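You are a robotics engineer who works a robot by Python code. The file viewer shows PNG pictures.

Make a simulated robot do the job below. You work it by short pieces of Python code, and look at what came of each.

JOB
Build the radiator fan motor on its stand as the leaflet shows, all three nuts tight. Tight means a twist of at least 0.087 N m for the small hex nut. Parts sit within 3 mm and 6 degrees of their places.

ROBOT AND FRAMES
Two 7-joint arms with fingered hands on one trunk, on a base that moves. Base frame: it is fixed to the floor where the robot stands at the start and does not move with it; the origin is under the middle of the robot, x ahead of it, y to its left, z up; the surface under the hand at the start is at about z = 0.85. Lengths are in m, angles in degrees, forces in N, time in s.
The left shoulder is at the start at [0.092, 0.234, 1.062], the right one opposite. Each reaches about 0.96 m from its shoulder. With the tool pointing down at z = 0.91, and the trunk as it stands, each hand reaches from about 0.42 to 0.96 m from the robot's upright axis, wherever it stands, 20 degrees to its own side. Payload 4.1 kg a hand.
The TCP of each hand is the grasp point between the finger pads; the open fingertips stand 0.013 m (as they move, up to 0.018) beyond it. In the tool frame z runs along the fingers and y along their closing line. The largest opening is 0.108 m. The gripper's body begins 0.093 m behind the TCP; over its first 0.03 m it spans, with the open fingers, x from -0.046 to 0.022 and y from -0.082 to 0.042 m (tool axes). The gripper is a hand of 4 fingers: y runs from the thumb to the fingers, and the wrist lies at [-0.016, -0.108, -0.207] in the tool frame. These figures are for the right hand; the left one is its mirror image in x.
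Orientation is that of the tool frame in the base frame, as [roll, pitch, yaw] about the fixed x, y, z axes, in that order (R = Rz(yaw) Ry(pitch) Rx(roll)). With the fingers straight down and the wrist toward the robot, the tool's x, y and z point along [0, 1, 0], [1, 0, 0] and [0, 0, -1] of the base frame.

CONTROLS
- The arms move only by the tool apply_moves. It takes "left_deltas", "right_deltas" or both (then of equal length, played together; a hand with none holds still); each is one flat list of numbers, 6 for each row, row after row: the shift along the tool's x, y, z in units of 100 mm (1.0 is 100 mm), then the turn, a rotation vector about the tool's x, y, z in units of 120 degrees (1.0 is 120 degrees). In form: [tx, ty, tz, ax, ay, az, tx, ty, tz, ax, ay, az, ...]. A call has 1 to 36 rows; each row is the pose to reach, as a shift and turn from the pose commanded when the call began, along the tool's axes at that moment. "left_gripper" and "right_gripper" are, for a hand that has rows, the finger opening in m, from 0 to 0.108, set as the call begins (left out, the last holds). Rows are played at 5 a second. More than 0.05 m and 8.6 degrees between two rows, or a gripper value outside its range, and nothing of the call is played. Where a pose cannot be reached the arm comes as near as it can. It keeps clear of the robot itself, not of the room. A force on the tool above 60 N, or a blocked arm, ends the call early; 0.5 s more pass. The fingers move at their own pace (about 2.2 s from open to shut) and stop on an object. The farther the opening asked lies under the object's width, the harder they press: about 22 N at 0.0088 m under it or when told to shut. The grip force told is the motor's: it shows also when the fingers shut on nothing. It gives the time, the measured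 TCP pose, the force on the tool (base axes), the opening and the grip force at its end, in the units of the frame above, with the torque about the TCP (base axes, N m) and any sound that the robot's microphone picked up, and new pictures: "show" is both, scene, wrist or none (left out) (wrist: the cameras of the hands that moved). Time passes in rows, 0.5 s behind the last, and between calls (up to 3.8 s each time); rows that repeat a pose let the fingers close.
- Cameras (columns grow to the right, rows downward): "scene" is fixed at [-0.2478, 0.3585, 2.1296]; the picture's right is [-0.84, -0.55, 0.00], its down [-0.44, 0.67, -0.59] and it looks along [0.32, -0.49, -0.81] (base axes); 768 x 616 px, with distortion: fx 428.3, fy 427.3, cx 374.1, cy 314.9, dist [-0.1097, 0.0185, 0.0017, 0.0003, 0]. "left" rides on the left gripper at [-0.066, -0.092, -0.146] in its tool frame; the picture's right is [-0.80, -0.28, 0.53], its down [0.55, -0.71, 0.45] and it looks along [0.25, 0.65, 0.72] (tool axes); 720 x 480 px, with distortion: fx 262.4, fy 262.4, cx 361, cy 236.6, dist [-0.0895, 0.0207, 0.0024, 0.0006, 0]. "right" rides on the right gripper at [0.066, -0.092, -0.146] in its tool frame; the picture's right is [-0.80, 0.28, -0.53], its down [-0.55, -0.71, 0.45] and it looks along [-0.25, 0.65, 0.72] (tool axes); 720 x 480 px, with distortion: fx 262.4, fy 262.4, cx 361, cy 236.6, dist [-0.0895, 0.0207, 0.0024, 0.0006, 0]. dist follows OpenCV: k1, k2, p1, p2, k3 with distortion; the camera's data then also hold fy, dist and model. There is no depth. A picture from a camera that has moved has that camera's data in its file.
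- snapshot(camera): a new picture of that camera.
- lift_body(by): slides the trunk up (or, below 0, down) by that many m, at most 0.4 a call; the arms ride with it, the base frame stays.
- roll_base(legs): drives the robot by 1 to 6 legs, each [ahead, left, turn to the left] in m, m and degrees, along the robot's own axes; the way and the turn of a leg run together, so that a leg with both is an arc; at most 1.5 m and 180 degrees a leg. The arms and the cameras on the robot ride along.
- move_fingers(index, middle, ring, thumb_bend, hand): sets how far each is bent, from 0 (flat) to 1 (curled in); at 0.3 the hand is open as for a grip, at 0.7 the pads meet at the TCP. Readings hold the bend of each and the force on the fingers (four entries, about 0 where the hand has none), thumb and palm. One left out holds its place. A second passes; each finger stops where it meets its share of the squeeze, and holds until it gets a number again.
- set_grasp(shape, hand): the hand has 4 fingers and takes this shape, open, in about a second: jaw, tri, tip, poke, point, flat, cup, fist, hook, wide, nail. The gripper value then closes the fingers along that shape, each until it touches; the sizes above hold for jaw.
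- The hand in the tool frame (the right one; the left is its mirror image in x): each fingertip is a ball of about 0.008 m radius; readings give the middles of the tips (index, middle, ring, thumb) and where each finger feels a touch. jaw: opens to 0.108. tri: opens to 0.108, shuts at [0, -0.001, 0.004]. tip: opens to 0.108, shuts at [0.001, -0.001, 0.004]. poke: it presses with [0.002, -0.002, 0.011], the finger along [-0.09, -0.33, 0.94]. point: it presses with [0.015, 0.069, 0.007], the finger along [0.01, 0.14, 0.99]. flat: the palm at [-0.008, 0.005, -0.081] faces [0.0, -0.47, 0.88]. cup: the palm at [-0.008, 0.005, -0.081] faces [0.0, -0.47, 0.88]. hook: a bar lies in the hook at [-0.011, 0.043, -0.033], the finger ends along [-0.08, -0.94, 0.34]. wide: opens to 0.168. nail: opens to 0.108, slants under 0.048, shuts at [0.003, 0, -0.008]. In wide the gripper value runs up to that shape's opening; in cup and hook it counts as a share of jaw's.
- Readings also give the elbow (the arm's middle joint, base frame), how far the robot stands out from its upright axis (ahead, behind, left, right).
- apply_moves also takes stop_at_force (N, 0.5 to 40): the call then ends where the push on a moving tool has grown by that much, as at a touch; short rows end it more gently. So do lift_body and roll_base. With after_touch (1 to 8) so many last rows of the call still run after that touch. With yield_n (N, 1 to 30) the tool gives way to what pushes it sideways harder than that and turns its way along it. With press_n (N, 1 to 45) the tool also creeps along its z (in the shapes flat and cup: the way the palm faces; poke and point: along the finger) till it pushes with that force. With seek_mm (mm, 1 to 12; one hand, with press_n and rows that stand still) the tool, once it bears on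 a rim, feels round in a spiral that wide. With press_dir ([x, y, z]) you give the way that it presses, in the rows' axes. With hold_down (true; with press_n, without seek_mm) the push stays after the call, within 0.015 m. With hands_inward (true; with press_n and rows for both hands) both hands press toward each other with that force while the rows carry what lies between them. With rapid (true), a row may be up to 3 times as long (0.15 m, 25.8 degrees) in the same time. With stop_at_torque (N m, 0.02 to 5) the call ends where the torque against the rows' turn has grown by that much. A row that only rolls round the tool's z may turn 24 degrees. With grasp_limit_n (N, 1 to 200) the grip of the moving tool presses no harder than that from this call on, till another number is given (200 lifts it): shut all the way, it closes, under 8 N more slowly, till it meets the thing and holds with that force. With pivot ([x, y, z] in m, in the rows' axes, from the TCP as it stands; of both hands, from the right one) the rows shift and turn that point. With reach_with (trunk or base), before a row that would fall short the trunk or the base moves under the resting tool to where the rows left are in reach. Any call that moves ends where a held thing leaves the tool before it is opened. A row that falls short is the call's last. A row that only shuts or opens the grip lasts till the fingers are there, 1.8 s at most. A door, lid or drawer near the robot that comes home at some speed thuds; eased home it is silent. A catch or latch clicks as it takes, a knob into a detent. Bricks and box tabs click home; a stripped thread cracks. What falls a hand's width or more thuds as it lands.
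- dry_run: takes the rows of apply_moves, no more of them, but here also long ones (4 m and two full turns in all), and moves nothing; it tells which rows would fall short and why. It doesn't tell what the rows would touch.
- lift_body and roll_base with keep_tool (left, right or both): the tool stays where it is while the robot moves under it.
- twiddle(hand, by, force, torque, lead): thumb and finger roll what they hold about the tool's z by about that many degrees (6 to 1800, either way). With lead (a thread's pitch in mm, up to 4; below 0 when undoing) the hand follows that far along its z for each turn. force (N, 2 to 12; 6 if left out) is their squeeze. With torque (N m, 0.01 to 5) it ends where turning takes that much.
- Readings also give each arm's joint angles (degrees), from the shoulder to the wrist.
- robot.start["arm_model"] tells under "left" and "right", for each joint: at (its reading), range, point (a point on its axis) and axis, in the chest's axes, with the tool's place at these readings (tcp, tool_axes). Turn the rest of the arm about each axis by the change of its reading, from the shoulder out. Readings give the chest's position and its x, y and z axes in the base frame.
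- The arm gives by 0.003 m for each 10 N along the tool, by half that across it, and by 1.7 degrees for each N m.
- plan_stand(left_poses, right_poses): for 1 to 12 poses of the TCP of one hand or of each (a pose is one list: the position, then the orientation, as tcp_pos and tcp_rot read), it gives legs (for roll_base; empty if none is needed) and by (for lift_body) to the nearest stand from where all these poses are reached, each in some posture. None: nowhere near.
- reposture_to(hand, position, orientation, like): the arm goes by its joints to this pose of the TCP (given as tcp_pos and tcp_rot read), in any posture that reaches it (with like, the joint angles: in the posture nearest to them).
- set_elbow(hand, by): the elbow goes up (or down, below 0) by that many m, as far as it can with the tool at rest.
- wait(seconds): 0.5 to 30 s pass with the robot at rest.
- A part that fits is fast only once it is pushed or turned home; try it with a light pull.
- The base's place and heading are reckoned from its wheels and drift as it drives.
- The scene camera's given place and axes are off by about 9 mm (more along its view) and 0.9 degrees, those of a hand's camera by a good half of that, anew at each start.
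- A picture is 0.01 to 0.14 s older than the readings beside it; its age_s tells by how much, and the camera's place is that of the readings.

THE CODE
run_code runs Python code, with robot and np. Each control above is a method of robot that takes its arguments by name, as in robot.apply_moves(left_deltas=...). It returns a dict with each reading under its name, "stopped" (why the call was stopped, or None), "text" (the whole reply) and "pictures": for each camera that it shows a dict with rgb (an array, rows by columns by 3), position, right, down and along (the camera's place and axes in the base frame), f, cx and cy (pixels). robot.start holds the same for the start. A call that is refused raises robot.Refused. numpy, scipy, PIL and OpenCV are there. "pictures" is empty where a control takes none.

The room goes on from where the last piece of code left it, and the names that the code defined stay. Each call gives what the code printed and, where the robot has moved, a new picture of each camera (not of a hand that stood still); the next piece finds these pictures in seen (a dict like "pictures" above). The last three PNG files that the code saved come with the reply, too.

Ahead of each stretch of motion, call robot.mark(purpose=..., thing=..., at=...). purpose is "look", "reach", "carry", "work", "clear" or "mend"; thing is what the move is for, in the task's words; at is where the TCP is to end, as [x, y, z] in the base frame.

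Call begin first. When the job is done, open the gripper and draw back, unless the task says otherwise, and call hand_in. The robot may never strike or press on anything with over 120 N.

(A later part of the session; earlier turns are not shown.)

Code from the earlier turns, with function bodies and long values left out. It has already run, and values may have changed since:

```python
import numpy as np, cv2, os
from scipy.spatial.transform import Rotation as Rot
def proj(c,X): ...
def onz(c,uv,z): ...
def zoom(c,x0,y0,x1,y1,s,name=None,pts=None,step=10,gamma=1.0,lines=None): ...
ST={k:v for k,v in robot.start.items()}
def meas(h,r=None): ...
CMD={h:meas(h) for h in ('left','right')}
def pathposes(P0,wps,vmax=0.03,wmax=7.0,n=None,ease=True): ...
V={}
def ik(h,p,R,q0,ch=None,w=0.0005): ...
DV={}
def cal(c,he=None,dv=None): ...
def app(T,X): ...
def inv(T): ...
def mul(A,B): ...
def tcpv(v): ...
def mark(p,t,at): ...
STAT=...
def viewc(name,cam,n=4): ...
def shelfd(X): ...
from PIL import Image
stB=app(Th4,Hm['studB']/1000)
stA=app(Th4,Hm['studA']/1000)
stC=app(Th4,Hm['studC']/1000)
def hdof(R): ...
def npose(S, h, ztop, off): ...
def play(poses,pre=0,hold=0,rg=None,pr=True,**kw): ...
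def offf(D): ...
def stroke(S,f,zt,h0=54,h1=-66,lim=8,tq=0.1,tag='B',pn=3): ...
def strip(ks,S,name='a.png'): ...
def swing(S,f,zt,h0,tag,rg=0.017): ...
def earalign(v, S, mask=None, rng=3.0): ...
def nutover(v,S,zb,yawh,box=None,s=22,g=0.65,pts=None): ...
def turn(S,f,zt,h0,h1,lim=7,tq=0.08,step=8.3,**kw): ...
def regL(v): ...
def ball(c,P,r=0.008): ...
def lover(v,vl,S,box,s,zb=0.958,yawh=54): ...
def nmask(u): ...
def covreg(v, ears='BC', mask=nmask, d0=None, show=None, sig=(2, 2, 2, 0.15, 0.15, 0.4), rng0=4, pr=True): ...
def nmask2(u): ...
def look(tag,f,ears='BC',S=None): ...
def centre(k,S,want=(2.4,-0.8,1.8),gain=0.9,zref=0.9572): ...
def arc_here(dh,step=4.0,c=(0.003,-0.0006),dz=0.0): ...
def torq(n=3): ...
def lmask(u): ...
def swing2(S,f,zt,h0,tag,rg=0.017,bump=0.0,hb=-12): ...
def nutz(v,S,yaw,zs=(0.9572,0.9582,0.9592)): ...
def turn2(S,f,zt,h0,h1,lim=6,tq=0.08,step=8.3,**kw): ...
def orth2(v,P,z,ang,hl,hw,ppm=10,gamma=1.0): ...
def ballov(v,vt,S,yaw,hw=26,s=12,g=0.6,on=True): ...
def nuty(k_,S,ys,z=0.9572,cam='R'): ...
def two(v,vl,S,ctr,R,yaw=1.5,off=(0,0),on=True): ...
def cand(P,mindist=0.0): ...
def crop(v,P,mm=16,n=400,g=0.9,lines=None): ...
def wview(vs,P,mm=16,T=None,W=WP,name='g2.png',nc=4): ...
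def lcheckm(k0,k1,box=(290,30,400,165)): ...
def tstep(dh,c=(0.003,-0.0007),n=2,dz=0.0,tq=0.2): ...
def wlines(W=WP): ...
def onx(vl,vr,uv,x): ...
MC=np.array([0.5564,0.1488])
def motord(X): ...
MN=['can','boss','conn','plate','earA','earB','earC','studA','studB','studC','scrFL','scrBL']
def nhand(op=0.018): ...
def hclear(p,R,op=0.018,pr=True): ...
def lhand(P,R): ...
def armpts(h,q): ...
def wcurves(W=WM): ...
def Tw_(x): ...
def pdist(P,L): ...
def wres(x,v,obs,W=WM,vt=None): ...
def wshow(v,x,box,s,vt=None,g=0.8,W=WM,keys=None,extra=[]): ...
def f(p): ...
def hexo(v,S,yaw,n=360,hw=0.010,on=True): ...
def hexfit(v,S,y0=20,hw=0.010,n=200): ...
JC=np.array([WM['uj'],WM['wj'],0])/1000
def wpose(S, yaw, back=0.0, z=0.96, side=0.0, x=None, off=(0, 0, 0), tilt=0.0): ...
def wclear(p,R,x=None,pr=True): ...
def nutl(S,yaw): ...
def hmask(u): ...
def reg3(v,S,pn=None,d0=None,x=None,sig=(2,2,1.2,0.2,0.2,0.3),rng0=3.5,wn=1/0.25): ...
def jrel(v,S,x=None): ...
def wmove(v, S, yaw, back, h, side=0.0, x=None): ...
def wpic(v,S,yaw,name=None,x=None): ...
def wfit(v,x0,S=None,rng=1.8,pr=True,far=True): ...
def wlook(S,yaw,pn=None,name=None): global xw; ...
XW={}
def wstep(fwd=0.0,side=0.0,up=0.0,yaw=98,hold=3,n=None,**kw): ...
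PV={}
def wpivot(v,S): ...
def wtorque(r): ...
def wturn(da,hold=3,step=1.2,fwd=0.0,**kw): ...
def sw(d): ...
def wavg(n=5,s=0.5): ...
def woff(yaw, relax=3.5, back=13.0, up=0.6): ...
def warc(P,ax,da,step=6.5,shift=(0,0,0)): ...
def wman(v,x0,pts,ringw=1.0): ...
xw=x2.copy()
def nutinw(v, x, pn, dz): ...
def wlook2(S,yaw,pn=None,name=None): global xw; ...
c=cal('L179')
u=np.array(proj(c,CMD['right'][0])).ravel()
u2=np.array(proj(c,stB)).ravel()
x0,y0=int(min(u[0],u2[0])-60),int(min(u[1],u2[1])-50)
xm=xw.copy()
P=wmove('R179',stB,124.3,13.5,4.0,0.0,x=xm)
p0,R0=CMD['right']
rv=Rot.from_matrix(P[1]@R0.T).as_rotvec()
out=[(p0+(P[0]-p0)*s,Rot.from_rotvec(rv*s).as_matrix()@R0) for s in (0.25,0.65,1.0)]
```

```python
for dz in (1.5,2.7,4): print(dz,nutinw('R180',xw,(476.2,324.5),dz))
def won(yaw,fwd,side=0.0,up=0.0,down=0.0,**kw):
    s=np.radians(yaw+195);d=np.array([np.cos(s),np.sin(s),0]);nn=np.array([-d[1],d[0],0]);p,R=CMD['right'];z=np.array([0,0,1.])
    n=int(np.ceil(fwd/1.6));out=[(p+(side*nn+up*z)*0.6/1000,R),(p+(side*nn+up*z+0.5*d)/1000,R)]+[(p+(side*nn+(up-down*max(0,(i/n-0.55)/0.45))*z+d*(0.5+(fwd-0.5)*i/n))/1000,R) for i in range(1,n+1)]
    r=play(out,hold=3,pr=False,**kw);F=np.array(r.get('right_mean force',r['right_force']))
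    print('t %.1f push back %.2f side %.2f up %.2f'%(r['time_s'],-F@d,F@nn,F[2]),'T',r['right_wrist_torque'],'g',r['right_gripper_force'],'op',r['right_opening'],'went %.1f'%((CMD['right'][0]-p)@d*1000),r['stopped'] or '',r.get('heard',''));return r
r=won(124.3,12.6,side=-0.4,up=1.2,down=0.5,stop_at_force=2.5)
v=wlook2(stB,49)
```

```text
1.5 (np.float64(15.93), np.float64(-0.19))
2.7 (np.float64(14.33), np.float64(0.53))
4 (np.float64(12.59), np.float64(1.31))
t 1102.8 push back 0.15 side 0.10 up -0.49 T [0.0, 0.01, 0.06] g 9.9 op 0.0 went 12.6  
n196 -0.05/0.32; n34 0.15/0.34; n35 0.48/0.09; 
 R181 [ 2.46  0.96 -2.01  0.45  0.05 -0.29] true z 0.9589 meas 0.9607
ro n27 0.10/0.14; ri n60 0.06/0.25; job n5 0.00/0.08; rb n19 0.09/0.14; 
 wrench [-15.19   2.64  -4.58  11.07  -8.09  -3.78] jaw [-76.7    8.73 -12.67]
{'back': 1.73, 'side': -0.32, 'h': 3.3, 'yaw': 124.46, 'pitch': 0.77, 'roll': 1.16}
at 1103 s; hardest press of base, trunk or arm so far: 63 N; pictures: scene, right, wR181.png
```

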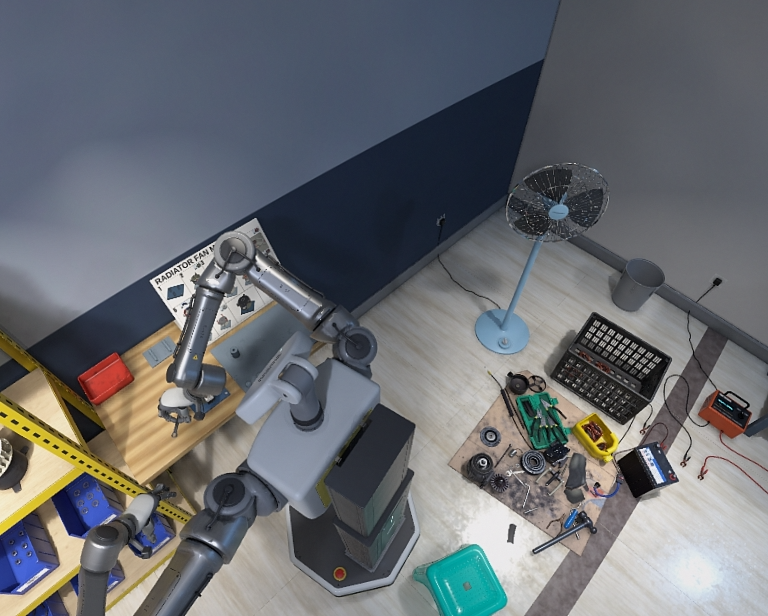

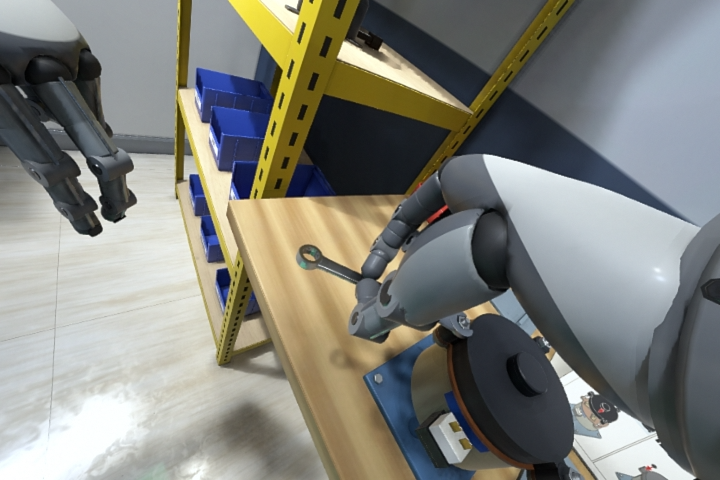

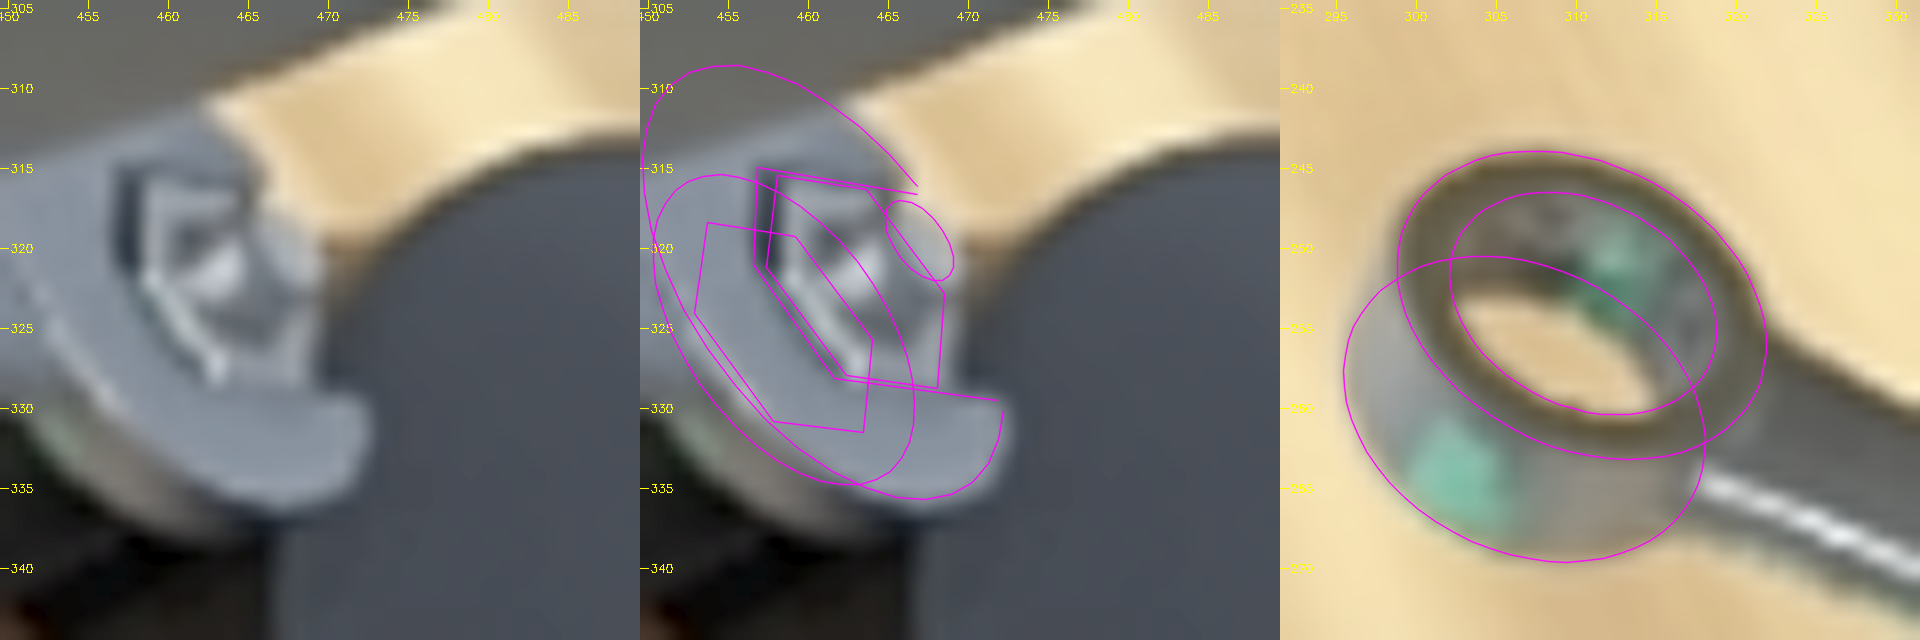

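```python
wpivot('R181',stB);PV['t']=PV['t']+0
z0=wavg(5,0.6)
p0,R0=CMD['right'];ax=p0+R0@PV['t']
mark('work','tighten nut B with the wrench',sw(-40)[0])
tz,tf,r=wturn(-8,step=1.4,fwd=0.5,hold=4,stop_at_force=3.0)
if not r['stopped']: tz,tf,r=wturn(-8,step=1.6,hold=4,stop_at_force=2.5)
z1=wavg(4,0.6)
```

```text
nut in tool [-78.3   9.5 -12. ]
mean Tz 0.020 rxF -0.006 twist 0.014 +- 0.006 | radial 0.02 up -0.56 [ 0.03  0.03  0.03  0.02 -0.01] [-0.013 -0.007 -0.009  0.    -0.002]
t 1108.2 turned -8.0  Tz 0.04 + rxF 0.094 = 0.134 | radial -1.06 up -0.29 g 10.0 op 0.0000 22.4 12.9  
t 1110.0 turned -16.0  Tz 0.04 + rxF 0.109 = 0.149 | radial 1.75 up -0.33 g 9.3 op 0.0000 22.6 13.0 stopped in row 7 (right hand): the force on the tool changed by as much as was asked; the commanded pose now lies on the row's line, as far along as the tool got 
mean Tz 0.055 rxF 0.054 twist 0.109 +- 0.006 | radial -0.24 up -0.43 [0.05 0.06 0.03 0.08] [0.049 0.047 0.072 0.046]
at 1113 s; hardest press of base, trunk or arm so far: 63 N; pictures: scene, right
```

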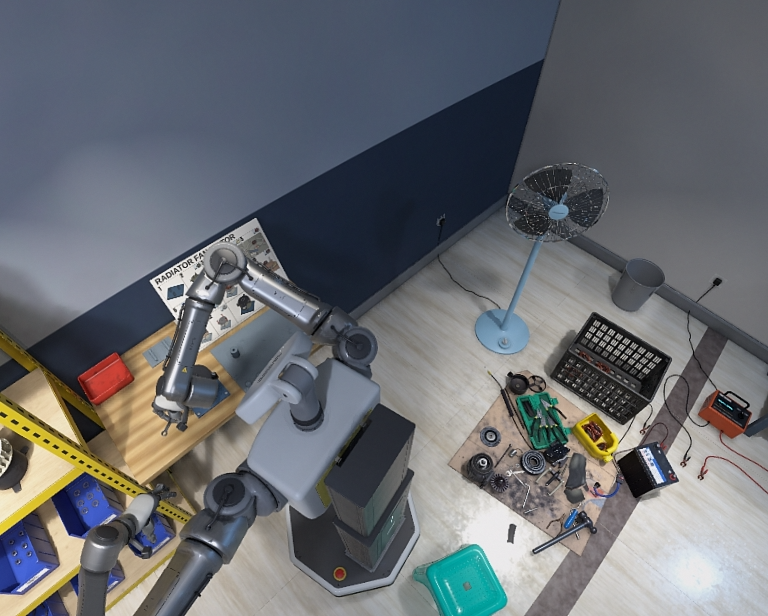

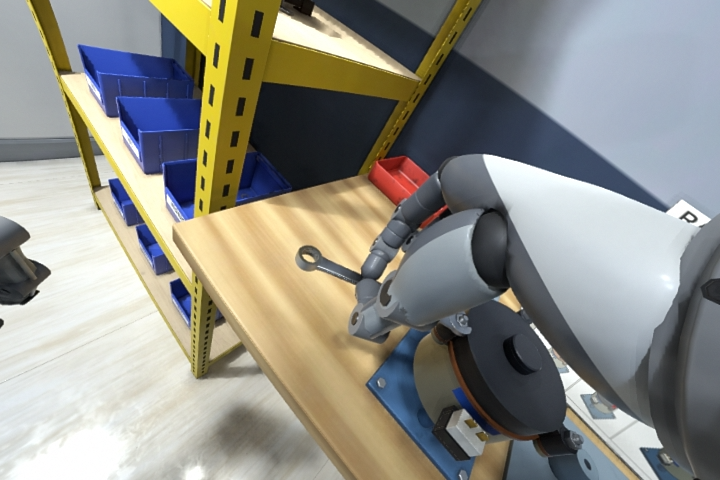

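```python
v=wlook2(stB,37);print(hexfit(v,stB),hexfit('R181',stB),hexfit('R180',stB))
print(np.round((meas('right')[0]-CMD['right'][0])*1000,1),hdof(CMD['right'][1]),hdof(meas('right')[1]))
```

```text
n156 -0.09/0.40; n31 0.13/0.26; n34 0.38/0.10; 
 R182 [ 2.12  0.05 -1.58  0.44 -0.2  -0.42] true z 0.9597 meas 0.9617
ro n27 0.08/0.20; ri n57 0.18/0.23; job n6 -0.00/0.04; rb n19 0.06/0.12; 
 wrench [-15.04   3.08  -4.2    9.97  -7.11  -5.68] jaw [-76.48  11.05 -11.11]
{'back': 0.41, 'side': 1.15, 'h': 2.95, 'yaw': 110.88, 'pitch': 1.59, 'roll': -0.0}
(41.3, 0.31) (49.0, 0.35) (52.0, 0.33)
[ 0.6 -1.   0.5] 14.763196622310021 14.8487334832283
at 1113 s; hardest press of base, trunk or arm so far: 63 N; pictures: wR182.png
```

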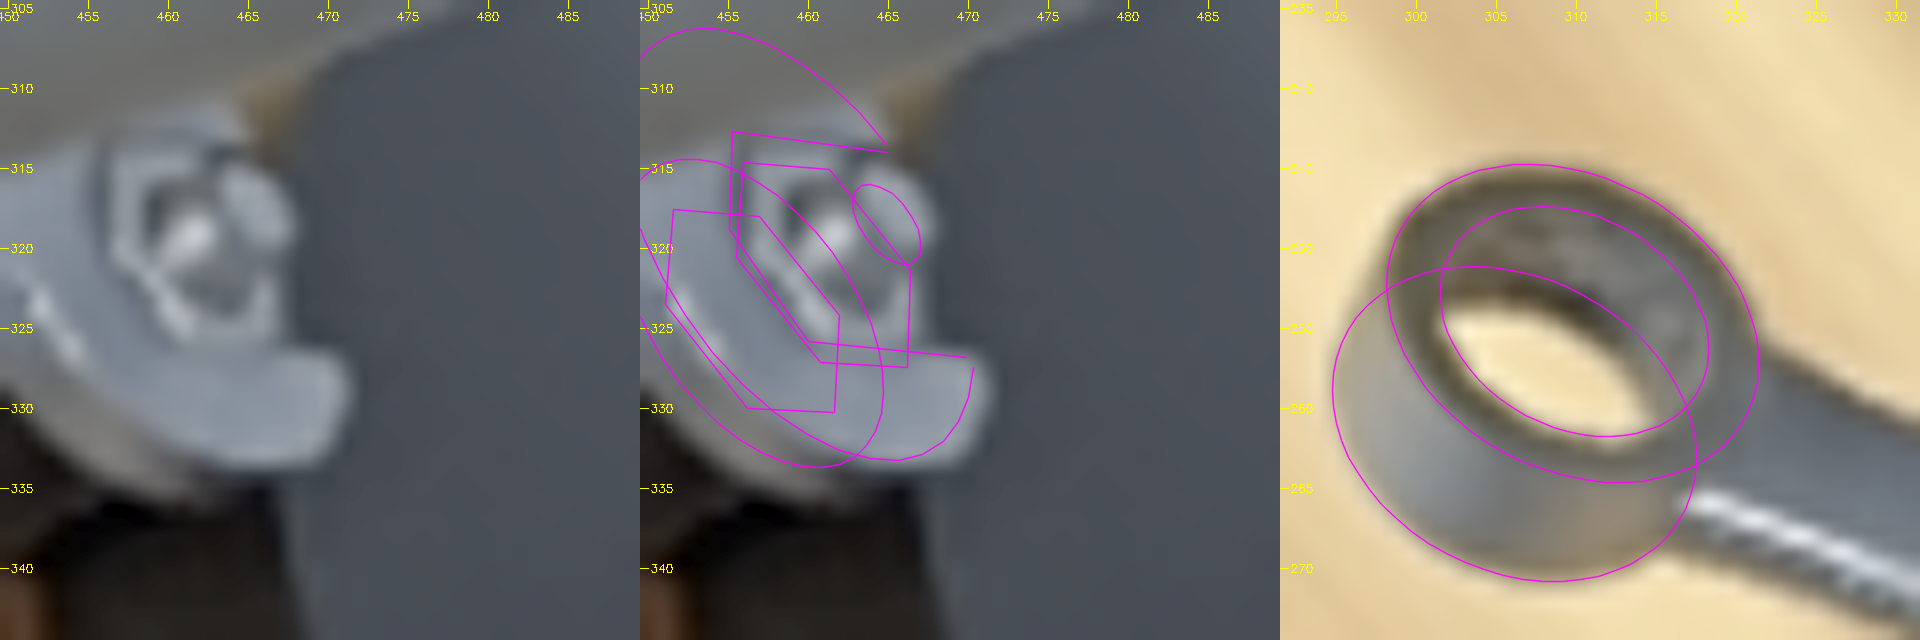

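```python
def wturn2(da,hold=4,step=1.5,fwd=0.0,rot=0.0,dz=0.0,**kw):
    p0,R0=CMD['right'];ax=p0+R0@PV['t'];n=int(np.ceil(abs(da)/step));out=[];d=(ax-p0)*[1,1,0];d/=np.linalg.norm(d)
    for s in np.arange(1,n+1)/n:
        Q=Rot.from_euler('z',da*s,degrees=True).as_matrix();out.append((ax+Q@(p0+d*fwd/1000*s-ax)+[0,0,dz/1000*s],Rot.from_euler('z',rot*s,degrees=True).as_matrix()@Q@R0))
    r=play(out,hold=hold,pr=False,**kw);PV['t']=app(inv(CMD['right']),ax);PV['a']+=da;tz,tf,fr,fz=wtorque(r);PV['log'].append((PV['a'],tz,tf))
    print('t %.1f turned %.1f  Tz %.2f + rxF %.3f = %.3f | radial %.2f up %.2f g %.1f op %.4f'%(r['time_s'],PV['a'],tz,tf,tz+tf,fr,fz,r['right_gripper_force'],r['right_opening']),r['right_finger forces'][0],r['right_finger forces'][4],'STOP' if r['stopped'] else '',r.get('heard',''));return tz,tf,r
print(np.round(PV['t']*1000,1),np.round(app(inv(tcpv('R182')),app(mul(tcpv('R182'),Tw_(xw)),JC))*1000,1))
PV['t']=np.array([-0.0779,0.0118,-0.012])
tz,tf,r=wturn2(-10,rot=2.0,dz=-0.4,stop_at_force=3.5)
if not r['stopped'] and tz+tf<0.17: tz,tf,r=wturn2(-10,stop_at_force=3.5)
z1=wavg(4,0.6)
v=wlook2(stB,22);print(hexfit(v,stB))
```

```text
[-77.9   9.4 -11.7] [-76.5  11.  -11.1]
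t 1115.1 turned -26.0  Tz 0.01 + rxF 0.226 = 0.236 | radial 0.05 up -0.19 g 9.5 op 0.0000 21.0 14.4  
mean Tz 0.007 rxF 0.216 twist 0.224 +- 0.011 | radial -0.16 up -0.42 [0.02 0.01 0.   0.  ] [0.233 0.215 0.205 0.211]
n125 0.01/0.33; n35 -0.01/0.37; n35 0.39/0.09; 
 R183 [ 1.15  0.18 -1.4   0.37 -0.26 -0.58] true z 0.9594 meas 0.9613
ro n27 0.11/0.16; ri n27 -0.04/0.17; job n6 0.00/0.05; rb n19 0.10/0.16; 
 wrench [-15.14   2.53  -4.38   9.33  -7.83  -4.47] jaw [-76.62   9.23 -12.23]
{'back': 1.09, 'side': 1.05, 'h': 3.54, 'yaw': 101.43, 'pitch': 0.92, 'roll': -0.5}
(28.8, 0.44)
at 1118 s; hardest press of base, trunk or arm so far: 63 N; pictures: scene, right, wR183.png
```

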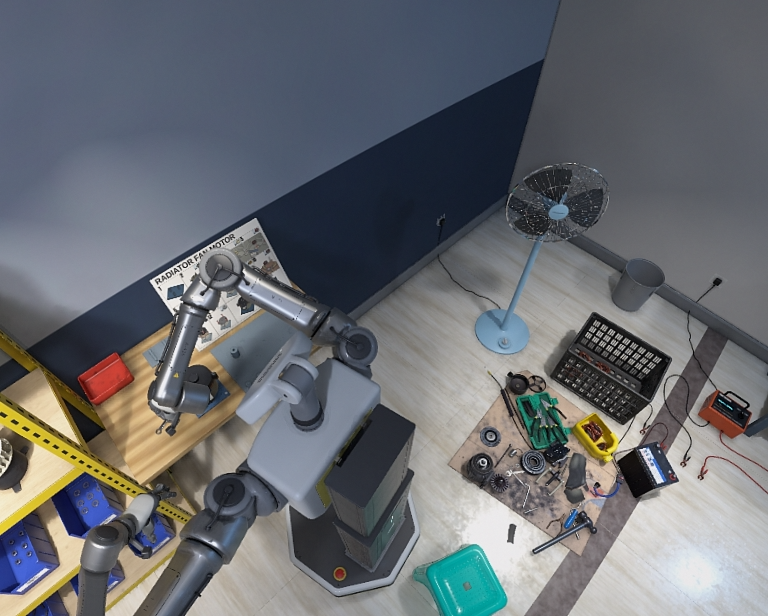

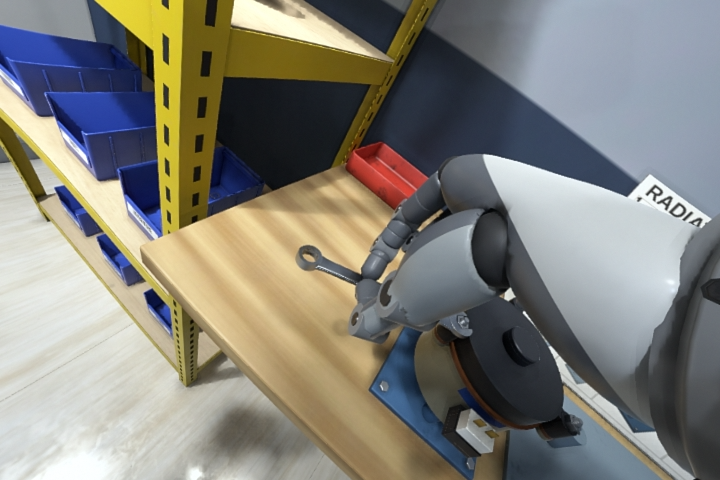

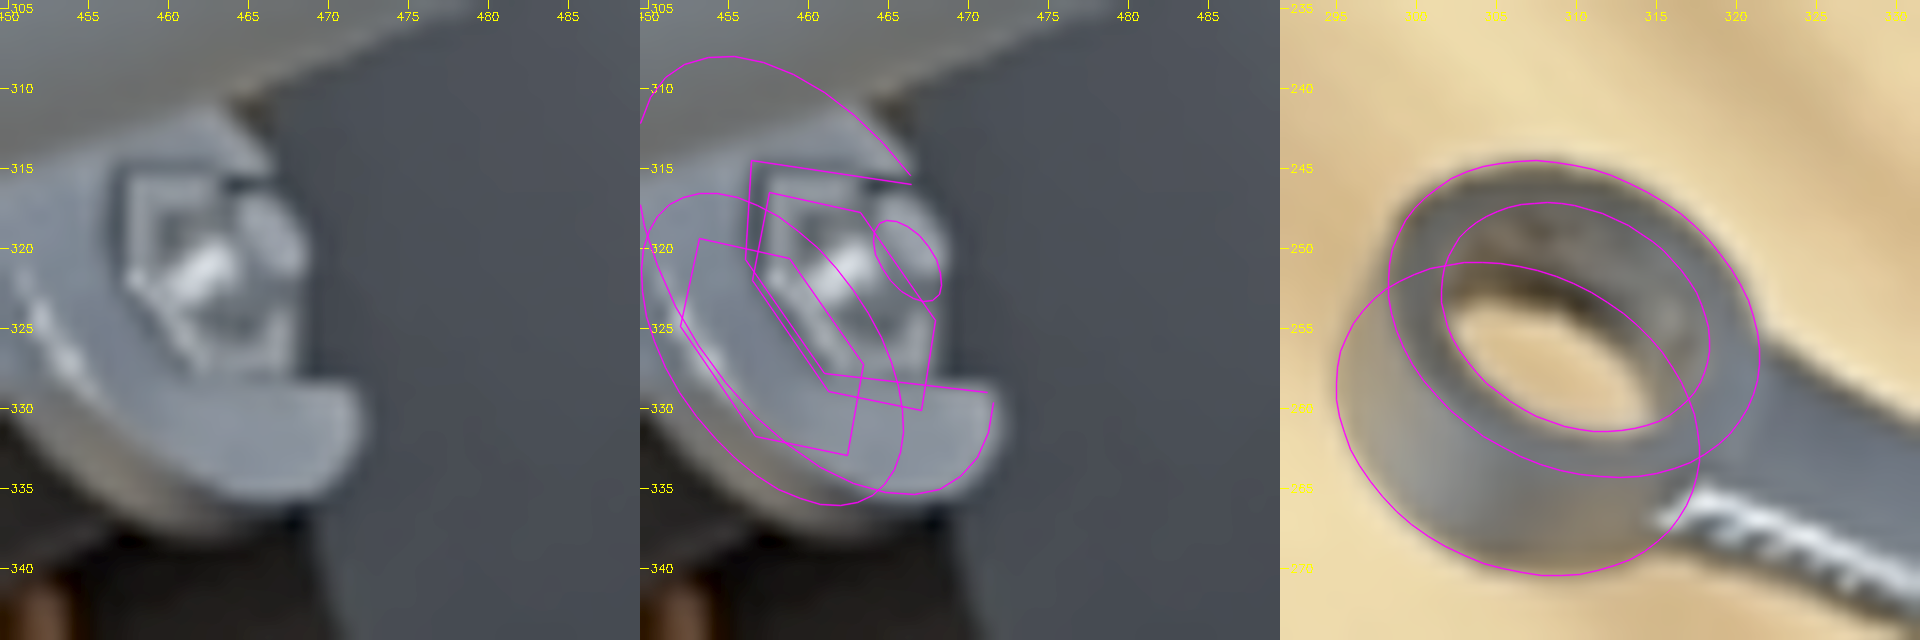

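```python
xf=np.array([-15.2,2.65,-4.58,10.5,-8.1,-3.7])
for nm,S,ys in (('C',stC,range(125,-70,-15)),('A',stA,range(125,50,-10)),('A',stA,range(125,260,15))):
    q=np.array(ST['right_joint angles'])
    for yaw in ys:
        p,R=wpose(S,yaw,0.0015,0.9605,x=xf);q,e=ik('right',p,R,q);X,r_=armpts('right',q)
        C=wcurves();Xh=app(mul((p,R),Tw_(xf)),np.vstack([C['rb'],np.c_[np.linspace(-0.04,0.05,31),np.full(31,0.005),np.full(31,-0.002)],np.c_[np.linspace(-0.04,0.05,31),np.full(31,-0.005),np.full(31,-0.002)]]));D=motord(Xh).min(1);D[[i for i,m in enumerate(MN) if m in('can','earA','earB','earC')]]=1
        print(nm,yaw,np.round(p,3),np.round(q),round(e,1),'shelf %.2f'%(shelfd(X)-r_).min(),'|',hclear(p,R,0.004,pr=False)[1],'| handle',MN[D.argmin()],round(D.min()*1000,1))
```

```text
C 125 [0.568 0.2   0.958] [ 115.   38. -107.  113. -131.   37.  -78.] 0.0 shelf 0.25 | can 0.6 earB 6.7 studB 7.4 | handle studB 6.6
C 110 [0.586 0.21  0.958] [ 116.   32. -105.  110. -127.   50.  -68.] 0.0 shelf 0.24 | studB -1.4 can 0.6 earB 1.8 | handle studC 19.0
C 95 [0.606 0.215 0.958] [ 116.   27. -104.  104. -121.   61.  -61.] 0.0 shelf 0.22 | can 6.3 earB 11.0 studB 11.2 | handle studC 19.0
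C 80 [0.627 0.215 0.958] [ 116.   22. -104.   96. -115.   70.  -55.] 0.0 shelf 0.19 | can 20.2 studB 32.1 earB 32.3 | handle studC 19.0
C 65 [0.647 0.209 0.958] [ 115.   18. -104.   87. -108.   78.  -52.] 0.0 shelf 0.16 | can 34.5 studC 42.4 earC 46.5 | handle studC 19.0
C 50 [0.665 0.199 0.958] [ 114.   14. -104.   76. -103.   86.  -48.] 0.0 shelf 0.14 | studC 42.4 can 44.3 earC 46.5 | handle studC 19.0
C 35 [0.679 0.184 0.958] [ 112.   11. -105.   66.  -98.   93.  -45.] 0.0 shelf 0.14 | studC 42.4 earC 46.5 can 49.6 | handle studC 19.0
C 20 [0.69  0.166 0.958] [ 109.    8. -105.   54.  -93.  101.  -42.] 0.0 shelf 0.12 | studC 42.4 earC 46.5 can 54.5 | handle studC 19.0
C 5 [0.695 0.145 0.958] [ 107.    5. -106.   43.  -90.  108.  -38.] 0.0 shelf 0.11 | studC 42.4 earC 46.5 can 57.8 | handle studC 19.0
C -10 [0.695 0.125 0.958] [ 105.    3. -110.   32.  -83.  114.  -35.] 0.0 shelf 0.12 | studC 42.4 earC 46.5 can 58.2 | handle studC 19.0
C -25 [0.689 0.105 0.958] [ 107.   -2. -142.   24.  -47.  114.  -32.] 0.0 shelf 0.13 | studC 42.4 earC 46.5 can 55.9 | handle studC 19.0
C -40 [0.678 0.087 0.958] [ 108.    2. -146.   28.  -36.  114.  -20.] 5.5 shelf 0.16 | studC 42.4 earC 46.5 can 52.5 | handle studC 19.0
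C -55 [0.663 0.072 0.958] [ 108.    6. -146.   33.  -27.  114.   -6.] 7.6 shelf 0.20 | studC 42.4 earC 46.5 can 48.0 | handle studC 19.0
A 125 [0.472 0.164 0.958] [ 114.   42. -101.  133. -138.   53.  -67.] 0.0 shelf 0.30 | can 19.4 conn 20.5 boss 37.5 | handle conn 17.5
A 115 [0.484 0.172 0.958] [ 114.   37. -100.  131. -134.   62.  -60.] 0.0 shelf 0.30 | can 12.8 conn 18.7 boss 31.8 | handle conn 17.5
A 105 [0.497 0.177 0.958] [ 115.   33.  -99.  127. -130.   69.  -54.] 0.0 shelf 0.30 | can 6.4 conn 17.1 studB 24.6 | handle conn 17.5
A 95 [0.51  0.18  0.958] [ 115.   30.  -98.  123. -125.   75.  -50.] 0.0 shelf 0.30 | can 3.7 conn 17.1 studB 18.0 | handle conn 17.5
A 85 [0.524 0.18  0.958] [ 115.   27.  -98.  118. -120.   81.  -45.] 0.0 shelf 0.27 | can 1.0 boss 10.2 earB 17.6 | handle studB 5.6
A 75 [0.538 0.178 0.958] [ 114.   24.  -97.  113. -116.   86.  -42.] 0.0 shelf 0.24 | can 0.6 boss 4.1 earB 15.9 | handle studB 0.0
A 65 [0.551 0.174 0.958] [ 114.   22.  -98.  107. -111.   90.  -38.] 0.0 shelf 0.22 | boss 0.1 can 0.6 earB 12.2 | handle boss 0.0
A 55 [0.563 0.167 0.958] [ 113.   20.  -98.  101. -107.   94.  -35.] 0.0 shelf 0.20 | boss -0.5 can 0.6 studB 7.1 | handle boss 0.0
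A 125 [0.472 0.164 0.958] [ 114.   42. -101.  133. -138.   53.  -67.] 0.0 shelf 0.30 | can 19.4 conn 20.5 boss 37.5 | handle conn 17.5
A 140 [0.457 0.15  0.958] [ 116.   47. -107.  134. -143.   36.  -75.] 0.0 shelf 0.32 | conn 25.2 can 31.0 studA 42.4 | handle studA 19.0
A 155 [0.446 0.132 0.958] [ 120.   50. -115.  133. -149.   17.  -81.] 0.0 shelf 0.33 | conn 33.9 can 36.4 studA 42.4 | handle studA 19.0
A 170 [0.441 0.112 0.958] [ 123.   51. -121.  129. -157.   -1.  -85.] 0.0 shelf 0.35 | can 41.2 studA 42.4 conn 44.7 | handle studA 19.0
A 185 [0.441 0.091 0.958] [ 124.   51. -125.  124. -163.  -19.  -91.] 0.0 shelf 0.37 | studA 42.4 can 46.4 earA 46.5 | handle studA 19.0
A 200 [0.446 0.071 0.958] [ 125.   47. -130.  116. -163.  -36. -102.] 0.0 shelf 0.39 | studA 42.4 earA 46.5 can 51.1 | handle studA 19.0
A 215 [0.456 0.053 0.958] [ 126.   40. -135.  108. -163.  -51. -113.] 0.0 shelf 0.40 | studA 42.4 earA 46.5 can 54.9 | handle studA 19.0
A 230 [0.47  0.038 0.958] [ 127.   32. -140.   99. -163.  -65. -124.] 0.0 shelf 0.41 | studA 42.4 earA 46.5 can 57.5 | handle studA 19.0
A 245 [0.488 0.027 0.958] [ 128.   23. -145.   91. -163.  -77. -136.] 0.0 shelf 0.40 | studA 42.4 earA 46.5 can 58.3 | handle studA 19.0
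at 1118 s; hardest press of base, trunk or arm so far: 63 N; pictures: none, as the robot has not moved
```

```python
t=tcpv('R183');print(np.round((t[0]-CMD['right'][0])*1000,1),np.round(np.degrees(Rot.from_matrix(t[1]@CMD['right'][1].T).as_rotvec()),2))
for v in ('R169','R181'): t=tcpv(v);print(v,np.round((t[0]-V[v]['tcp'][0])*1000,1),np.round(np.degrees(Rot.from_matrix(t[1]@V[v]['tcp'][1].T).as_rotvec()),2))
for v in ('R177','R180','R181','R182','R183'):
    print(v,'C',hexfit(v,stC),np.round(proj(cal(v),stC),0),'A',hexfit(v,stA),np.round(proj(cal(v),stA),0))
o1,ax=woff(104.5,relax=4.0,back=13.0,up=1.0)
Pc=wmove('R183',stC,94.5,16.0,5.5,0.0,x=xf)
up=np.array([0,0,0.026])
wps=[(o1[-1][0]+up+[0.003,0.003,0],o1[-1][1]),(Pc[0]+up+[0.002,0.004,0],Pc[1]),Pc]
o2=pathposes(o1[-1],wps,0.012,5)
print(len(o1),len(o2))
for P in o1[4::2]+o2: print(np.round(P[0],4),hclear(*P,0.004,pr=False)[1],'|',wclear(*P,x=xf))
```

```text
[ 1.1  0.2 -1.4] [ 0.37 -0.26 -0.58]
R169 [ 0.9  0.5 -0.4] [ 0.13 -1.13 -0.04]
R181 [ 2.5  1.  -2. ] [ 0.45  0.05 -0.29]
R177 C (1.3, 0.2) [571. 345.] A (41.7, 0.8) [599. 491.]
R180 C (6.7, 0.17) [559. 340.] A (24.2, 0.3) [596. 476.]
R181 C (46.5, 0.04) [550. 339.] A (24.2, 0.48) [583. 478.]
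R182 C (54.5, 0.15) [532. 310.] A (20.3, 0.23) [582. 437.]
R183 C (21.6, 0.22) [524. 298.] A (58.3, 0.11) [581. 419.]
9 17
[0.5184 0.2863 0.9612] studB 45.9 earB 50.1 can 61.6 | studB 2.0 earB 3.7 zmin 0.9607
[0.5161 0.2903 0.9618] studB 49.6 earB 53.4 can 65.3 | studB 0.6 earB 4.3 zmin 0.9613
[0.5132 0.2953 0.9618] studB 54.0 earB 57.1 can 69.6 | studB 3.4 earB 4.3 zmin 0.9613
[0.5135 0.2967 0.97  ] studB 59.9 earB 63.8 can 75.5 | studB 5.0 earB 12.5 zmin 0.9694
[0.5143 0.2977 0.9796] studB 67.1 earB 71.7 can 82.5 | studB 13.3 earB 22.2 zmin 0.9790
[0.5156 0.2983 0.9869] studB 72.7 earB 77.8 can 87.9 | studB 20.4 earB 29.5 zmin 0.9863
[0.5177 0.2979 0.9878] studB 72.9 earB 78.2 can 88.1 | studB 21.2 earB 30.6 zmin 0.9872
[0.5231 0.2951 0.9878] studB 70.8 earB 76.4 can 85.7 | studB 21.3 earB 30.7 zmin 0.9872
[0.5316 0.2897 0.9878] studB 67.4 earB 73.6 can 81.9 | studB 21.4 can 30.7 zmin 0.9871
[0.5427 0.2822 0.9878] studB 63.5 earB 68.5 can 77.2 | studB 21.7 can 30.5 zmin 0.9871
[0.5554 0.2732 0.9878] studB 56.6 earB 58.7 can 72.5 | studB 26.2 can 30.5 zmin 0.9870
[0.5685 0.2635 0.9877] studB 46.2 earB 49.4 can 62.2 | boss 30.0 can 30.6 zmin 0.9869
[0.5807 0.254  0.9877] studB 38.1 earB 42.5 can 53.6 | boss 30.3 can 30.7 zmin 0.9868
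[0.591  0.2456 0.9876] studB 33.7 earB 38.9 can 47.2 | can 30.8 studC 31.0 zmin 0.9867
[0.5984 0.2388 0.9875] studB 32.0 earB 37.5 can 43.0 | studC 25.4 can 30.8 zmin 0.9865
[0.6023 0.2342 0.9874] studB 31.4 earB 37.1 can 40.6 | studC 23.1 can 30.8 zmin 0.9864
[0.6029 0.2318 0.9864] studB 29.9 earB 35.6 can 38.6 | studC 21.6 can 29.8 zmin 0.9853
[0.6027 0.2303 0.979 ] studB 23.8 earB 28.7 can 31.8 | studC 14.2 can 22.4 zmin 0.9780
[0.602  0.2292 0.9695] studB 17.3 earB 20.4 can 24.2 | studC 5.9 can 12.9 zmin 0.9684
[0.6009 0.2287 0.9614] studB 13.3 earB 14.0 can 19.0 | can 4.8 studC 4.8 zmin 0.9603
at 1118 s; hardest press of base, trunk or arm so far: 63 N; pictures: none, as the robot has not moved
```

```python
mark('carry','wrench to nut C',Pc[0])
r=play(o1,stop_at_force=5,pr=False);print(r['stopped'],r['right_force'])
if not r['stopped']:
    r=play(o2,hold=2)
    DV['R183']=np.array([1.0,0.5,-0.8,0.2,-0.8,-0.1]);xw=xf.copy()
    v=wlook2(stC,19.5);print(hexfit(v,stC))
```

```text
None [0.4, -0.4, -0.5]
t 1124.4 hd 2.1 z 0.9613 op 0.0000 g 10.1 F [0.58, -0.35, -0.05] T [0.01, 0.01, 0.02] tips [[3.9, 8.5, -7.0], [2.2, -8.5, -8.2]] touch [[2.1, 6.3, 0.5], [1.1, -2.9, -0.5]]  
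n79 -0.02/0.30; n27 0.16/0.40; n14 0.25/0.33; 
 R184 [ 0.52 -1.21 -1.    0.55 -0.56 -0.06] true z 0.9604 meas 0.9613
ro n27 0.27/0.22; ri n50 -0.11/0.32; jv1 n7 -0.08/0.34; jv2 n10 -0.02/0.28; rb n18 0.32/0.14; 
 wrench [-15.16   0.88  -5.9    9.13 -11.51  -0.56] jaw [-76.25   3.67 -18.04]
{'back': 16.06, 'side': -6.87, 'h': 10.01, 'yaw': 91.46, 'pitch': -2.91, 'roll': -1.37}
(23.3, 0.2)
at 1124 s; hardest press of base, trunk or arm so far: 63 N; pictures: scene, right, wR184.png
```

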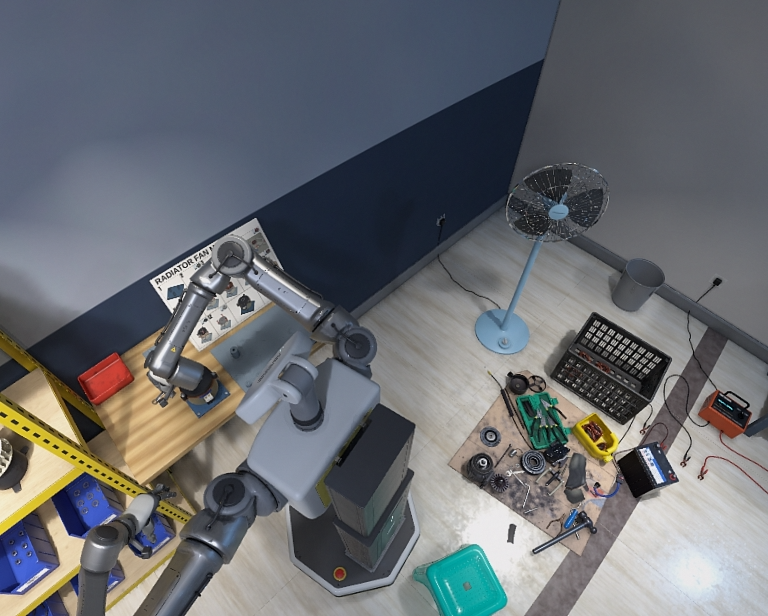

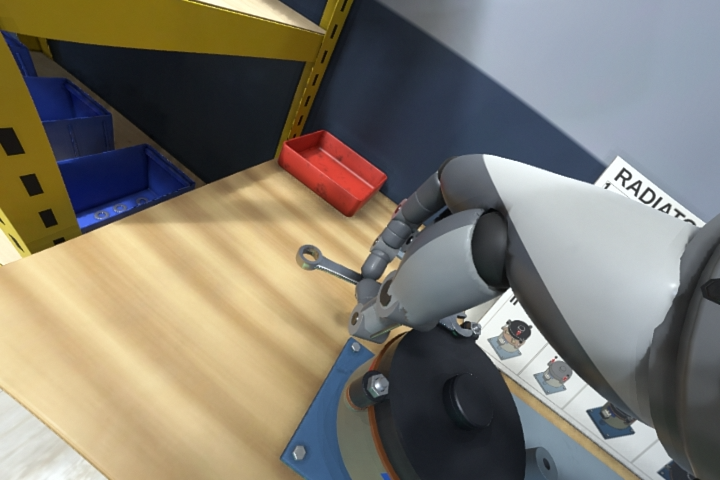

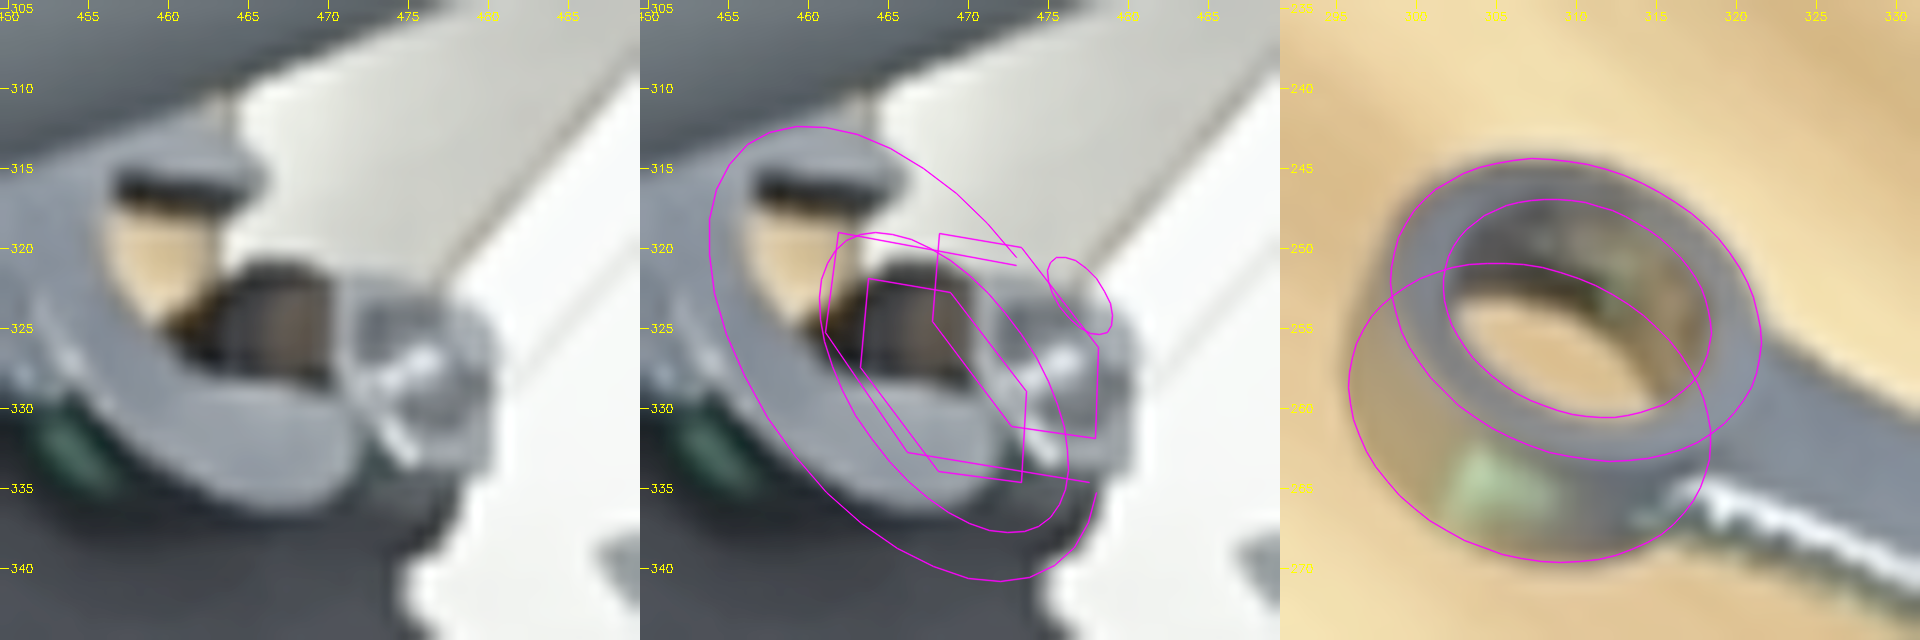

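```python
xw=wfit('R184',xf,None,rng=1.0);XW['R184']=xw.copy()
Image.fromarray(np.hstack([zoom(V['R184'],355,365,400,410,14,gamma=0.7,step=5),wshow('R184',xw,(355,365,400,410),14,extra=nutl(stB,30),keys=['jn'],g=0.7)])).save('b.png')
O=reg3('R184',stC,np.array([475.4,328.2]),d0=np.array([1.0,0.5,-0.8,0.2,-0.8,-0.1]),sig=(1.5,1.5,0.8,0.25,0.25,0.4),rng0=2.5);jrel('R184',stC,xw)
for dz in (-1,0,1,2): print(dz,nutinw('R184',xw,(475.4,328.2),dz))
wpic('R184',stC,21,'a.png',xw);print(hexfit('R184',stC),hexfit('R184',stB))
```

```text
ro n27 0.16/0.26; ri n49 -0.13/0.23; jn n12 0.07/0.17; jv1 n12 0.01/0.20; job n4 0.20/0.19; rb n19 0.08/0.11; 
 wrench [-15.2    2.65  -4.4   11.1   -7.96  -3.98] jaw [-76.72   8.94 -12.31]
n85 0.07/0.31; n29 0.36/0.28; n13 0.85/0.08; nut [-0.23 -0.6 ] 
 R184 [-1.57  0.97 -0.16  0.68 -0.25  1.47] true z 0.9612 meas 0.9613
{'back': 17.02, 'side': 1.54, 'h': 5.94, 'yaw': 96.88, 'pitch': 0.47, 'roll': 0.58}
-1 (np.float64(17.09), np.float64(2.0))
0 (np.float64(15.74), np.float64(2.58))
1 (np.float64(14.39), np.float64(3.17))
2 (np.float64(13.04), np.float64(3.75))
(22.7, 0.37) (34.2, 0.49)
at 1124 s; hardest press of base, trunk or arm so far: 63 N; pictures: b.png, a.png
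```

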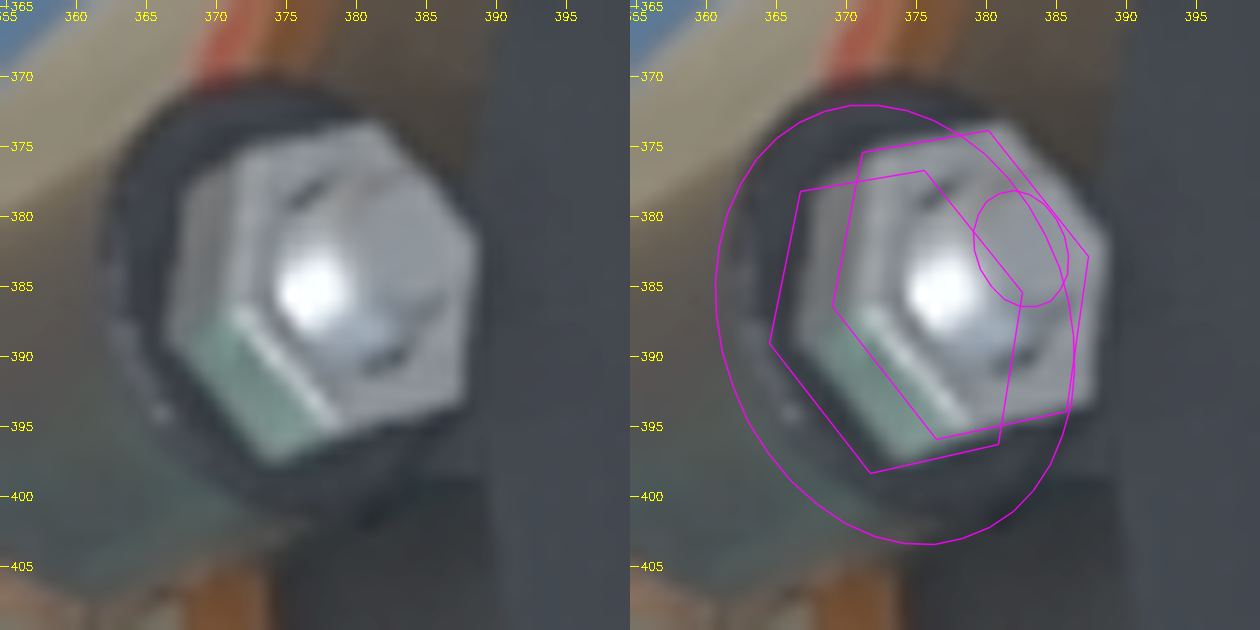

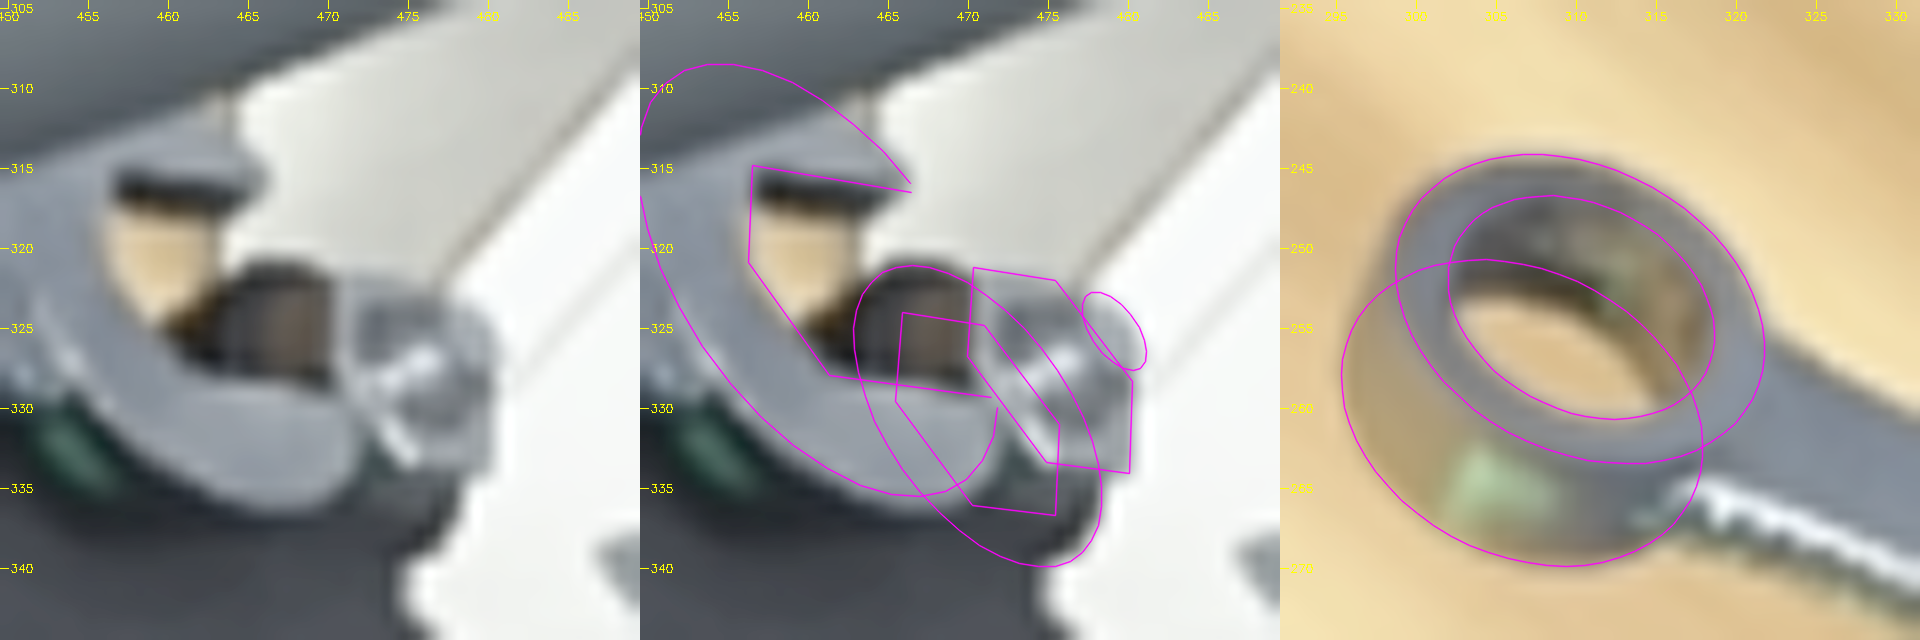

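```python
O=reg3('R184',stC,None,d0=np.array([1.0,0.5,-0.8,0.2,-0.8,-0.1]),sig=(1.5,1.5,0.8,0.25,0.25,0.2),rng0=2.5)
c=cal('R184')
az=lambda P:np.degrees(np.arctan2(P[1]-MC[1],P[0]-MC[0]))
for nm,S,pn in (('B',stB,(379.4,384.6)),('C',stC,(475.4,328.2))):
    P=np.array(onz(c,np.array(pn),0.9622)).ravel();print(nm,np.round(P,4),np.round((P[:2]-S[:2])*1000,1),'az %.1f was %.1f r %.1f was %.1f'%(az(P),az(S),np.linalg.norm(P[:2]-MC)*1000,np.linalg.norm(S[:2]-MC)*1000))
print({k:np.round(STAT[k],4) for k in STAT if k.startswith('scr')})
ims=[]
for k in ('scrFL','scrBL'):
    u=np.array(proj(c,STAT[k])).ravel();print(k,u);x0,y0=int(u[0]-15),int(u[1]-15);ims.append(zoom(V['R184'],x0,y0,x0+30,y0+30,20,gamma=0.8,step=5))
Image.fromarray(np.hstack(ims)).save('a.png')
```

```text
n80 -0.01/0.33; n27 0.17/0.40; n14 0.25/0.33; 
 R184 [ 0.56 -1.23 -1.01  0.55 -0.55 -0.09] true z 0.9604 meas 0.9613
B [0.5433 0.2074 0.9622] [ 0.3 -0.6] az 102.6 was 102.7 r 60.1 was 60.7
C [0.6142 0.1337 0.9622] [-1.5 -2.2] az -14.6 was -12.3 r 59.8 was 60.7
{'scrBL': array([0.6157, 0.1899, 0.8627]), 'scrFL': array([0.5203, 0.2113, 0.8618]), 'scrFR': array([0.497 , 0.1079, 0.8621]), 'scrBR': array([0.5924, 0.0866, 0.8616])}
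scrFL [299.1252 452.437 ]
scrBL [356.0353 345.9854]
at 1124 s; hardest press of base, trunk or arm so far: 63 N; pictures: a.png
```

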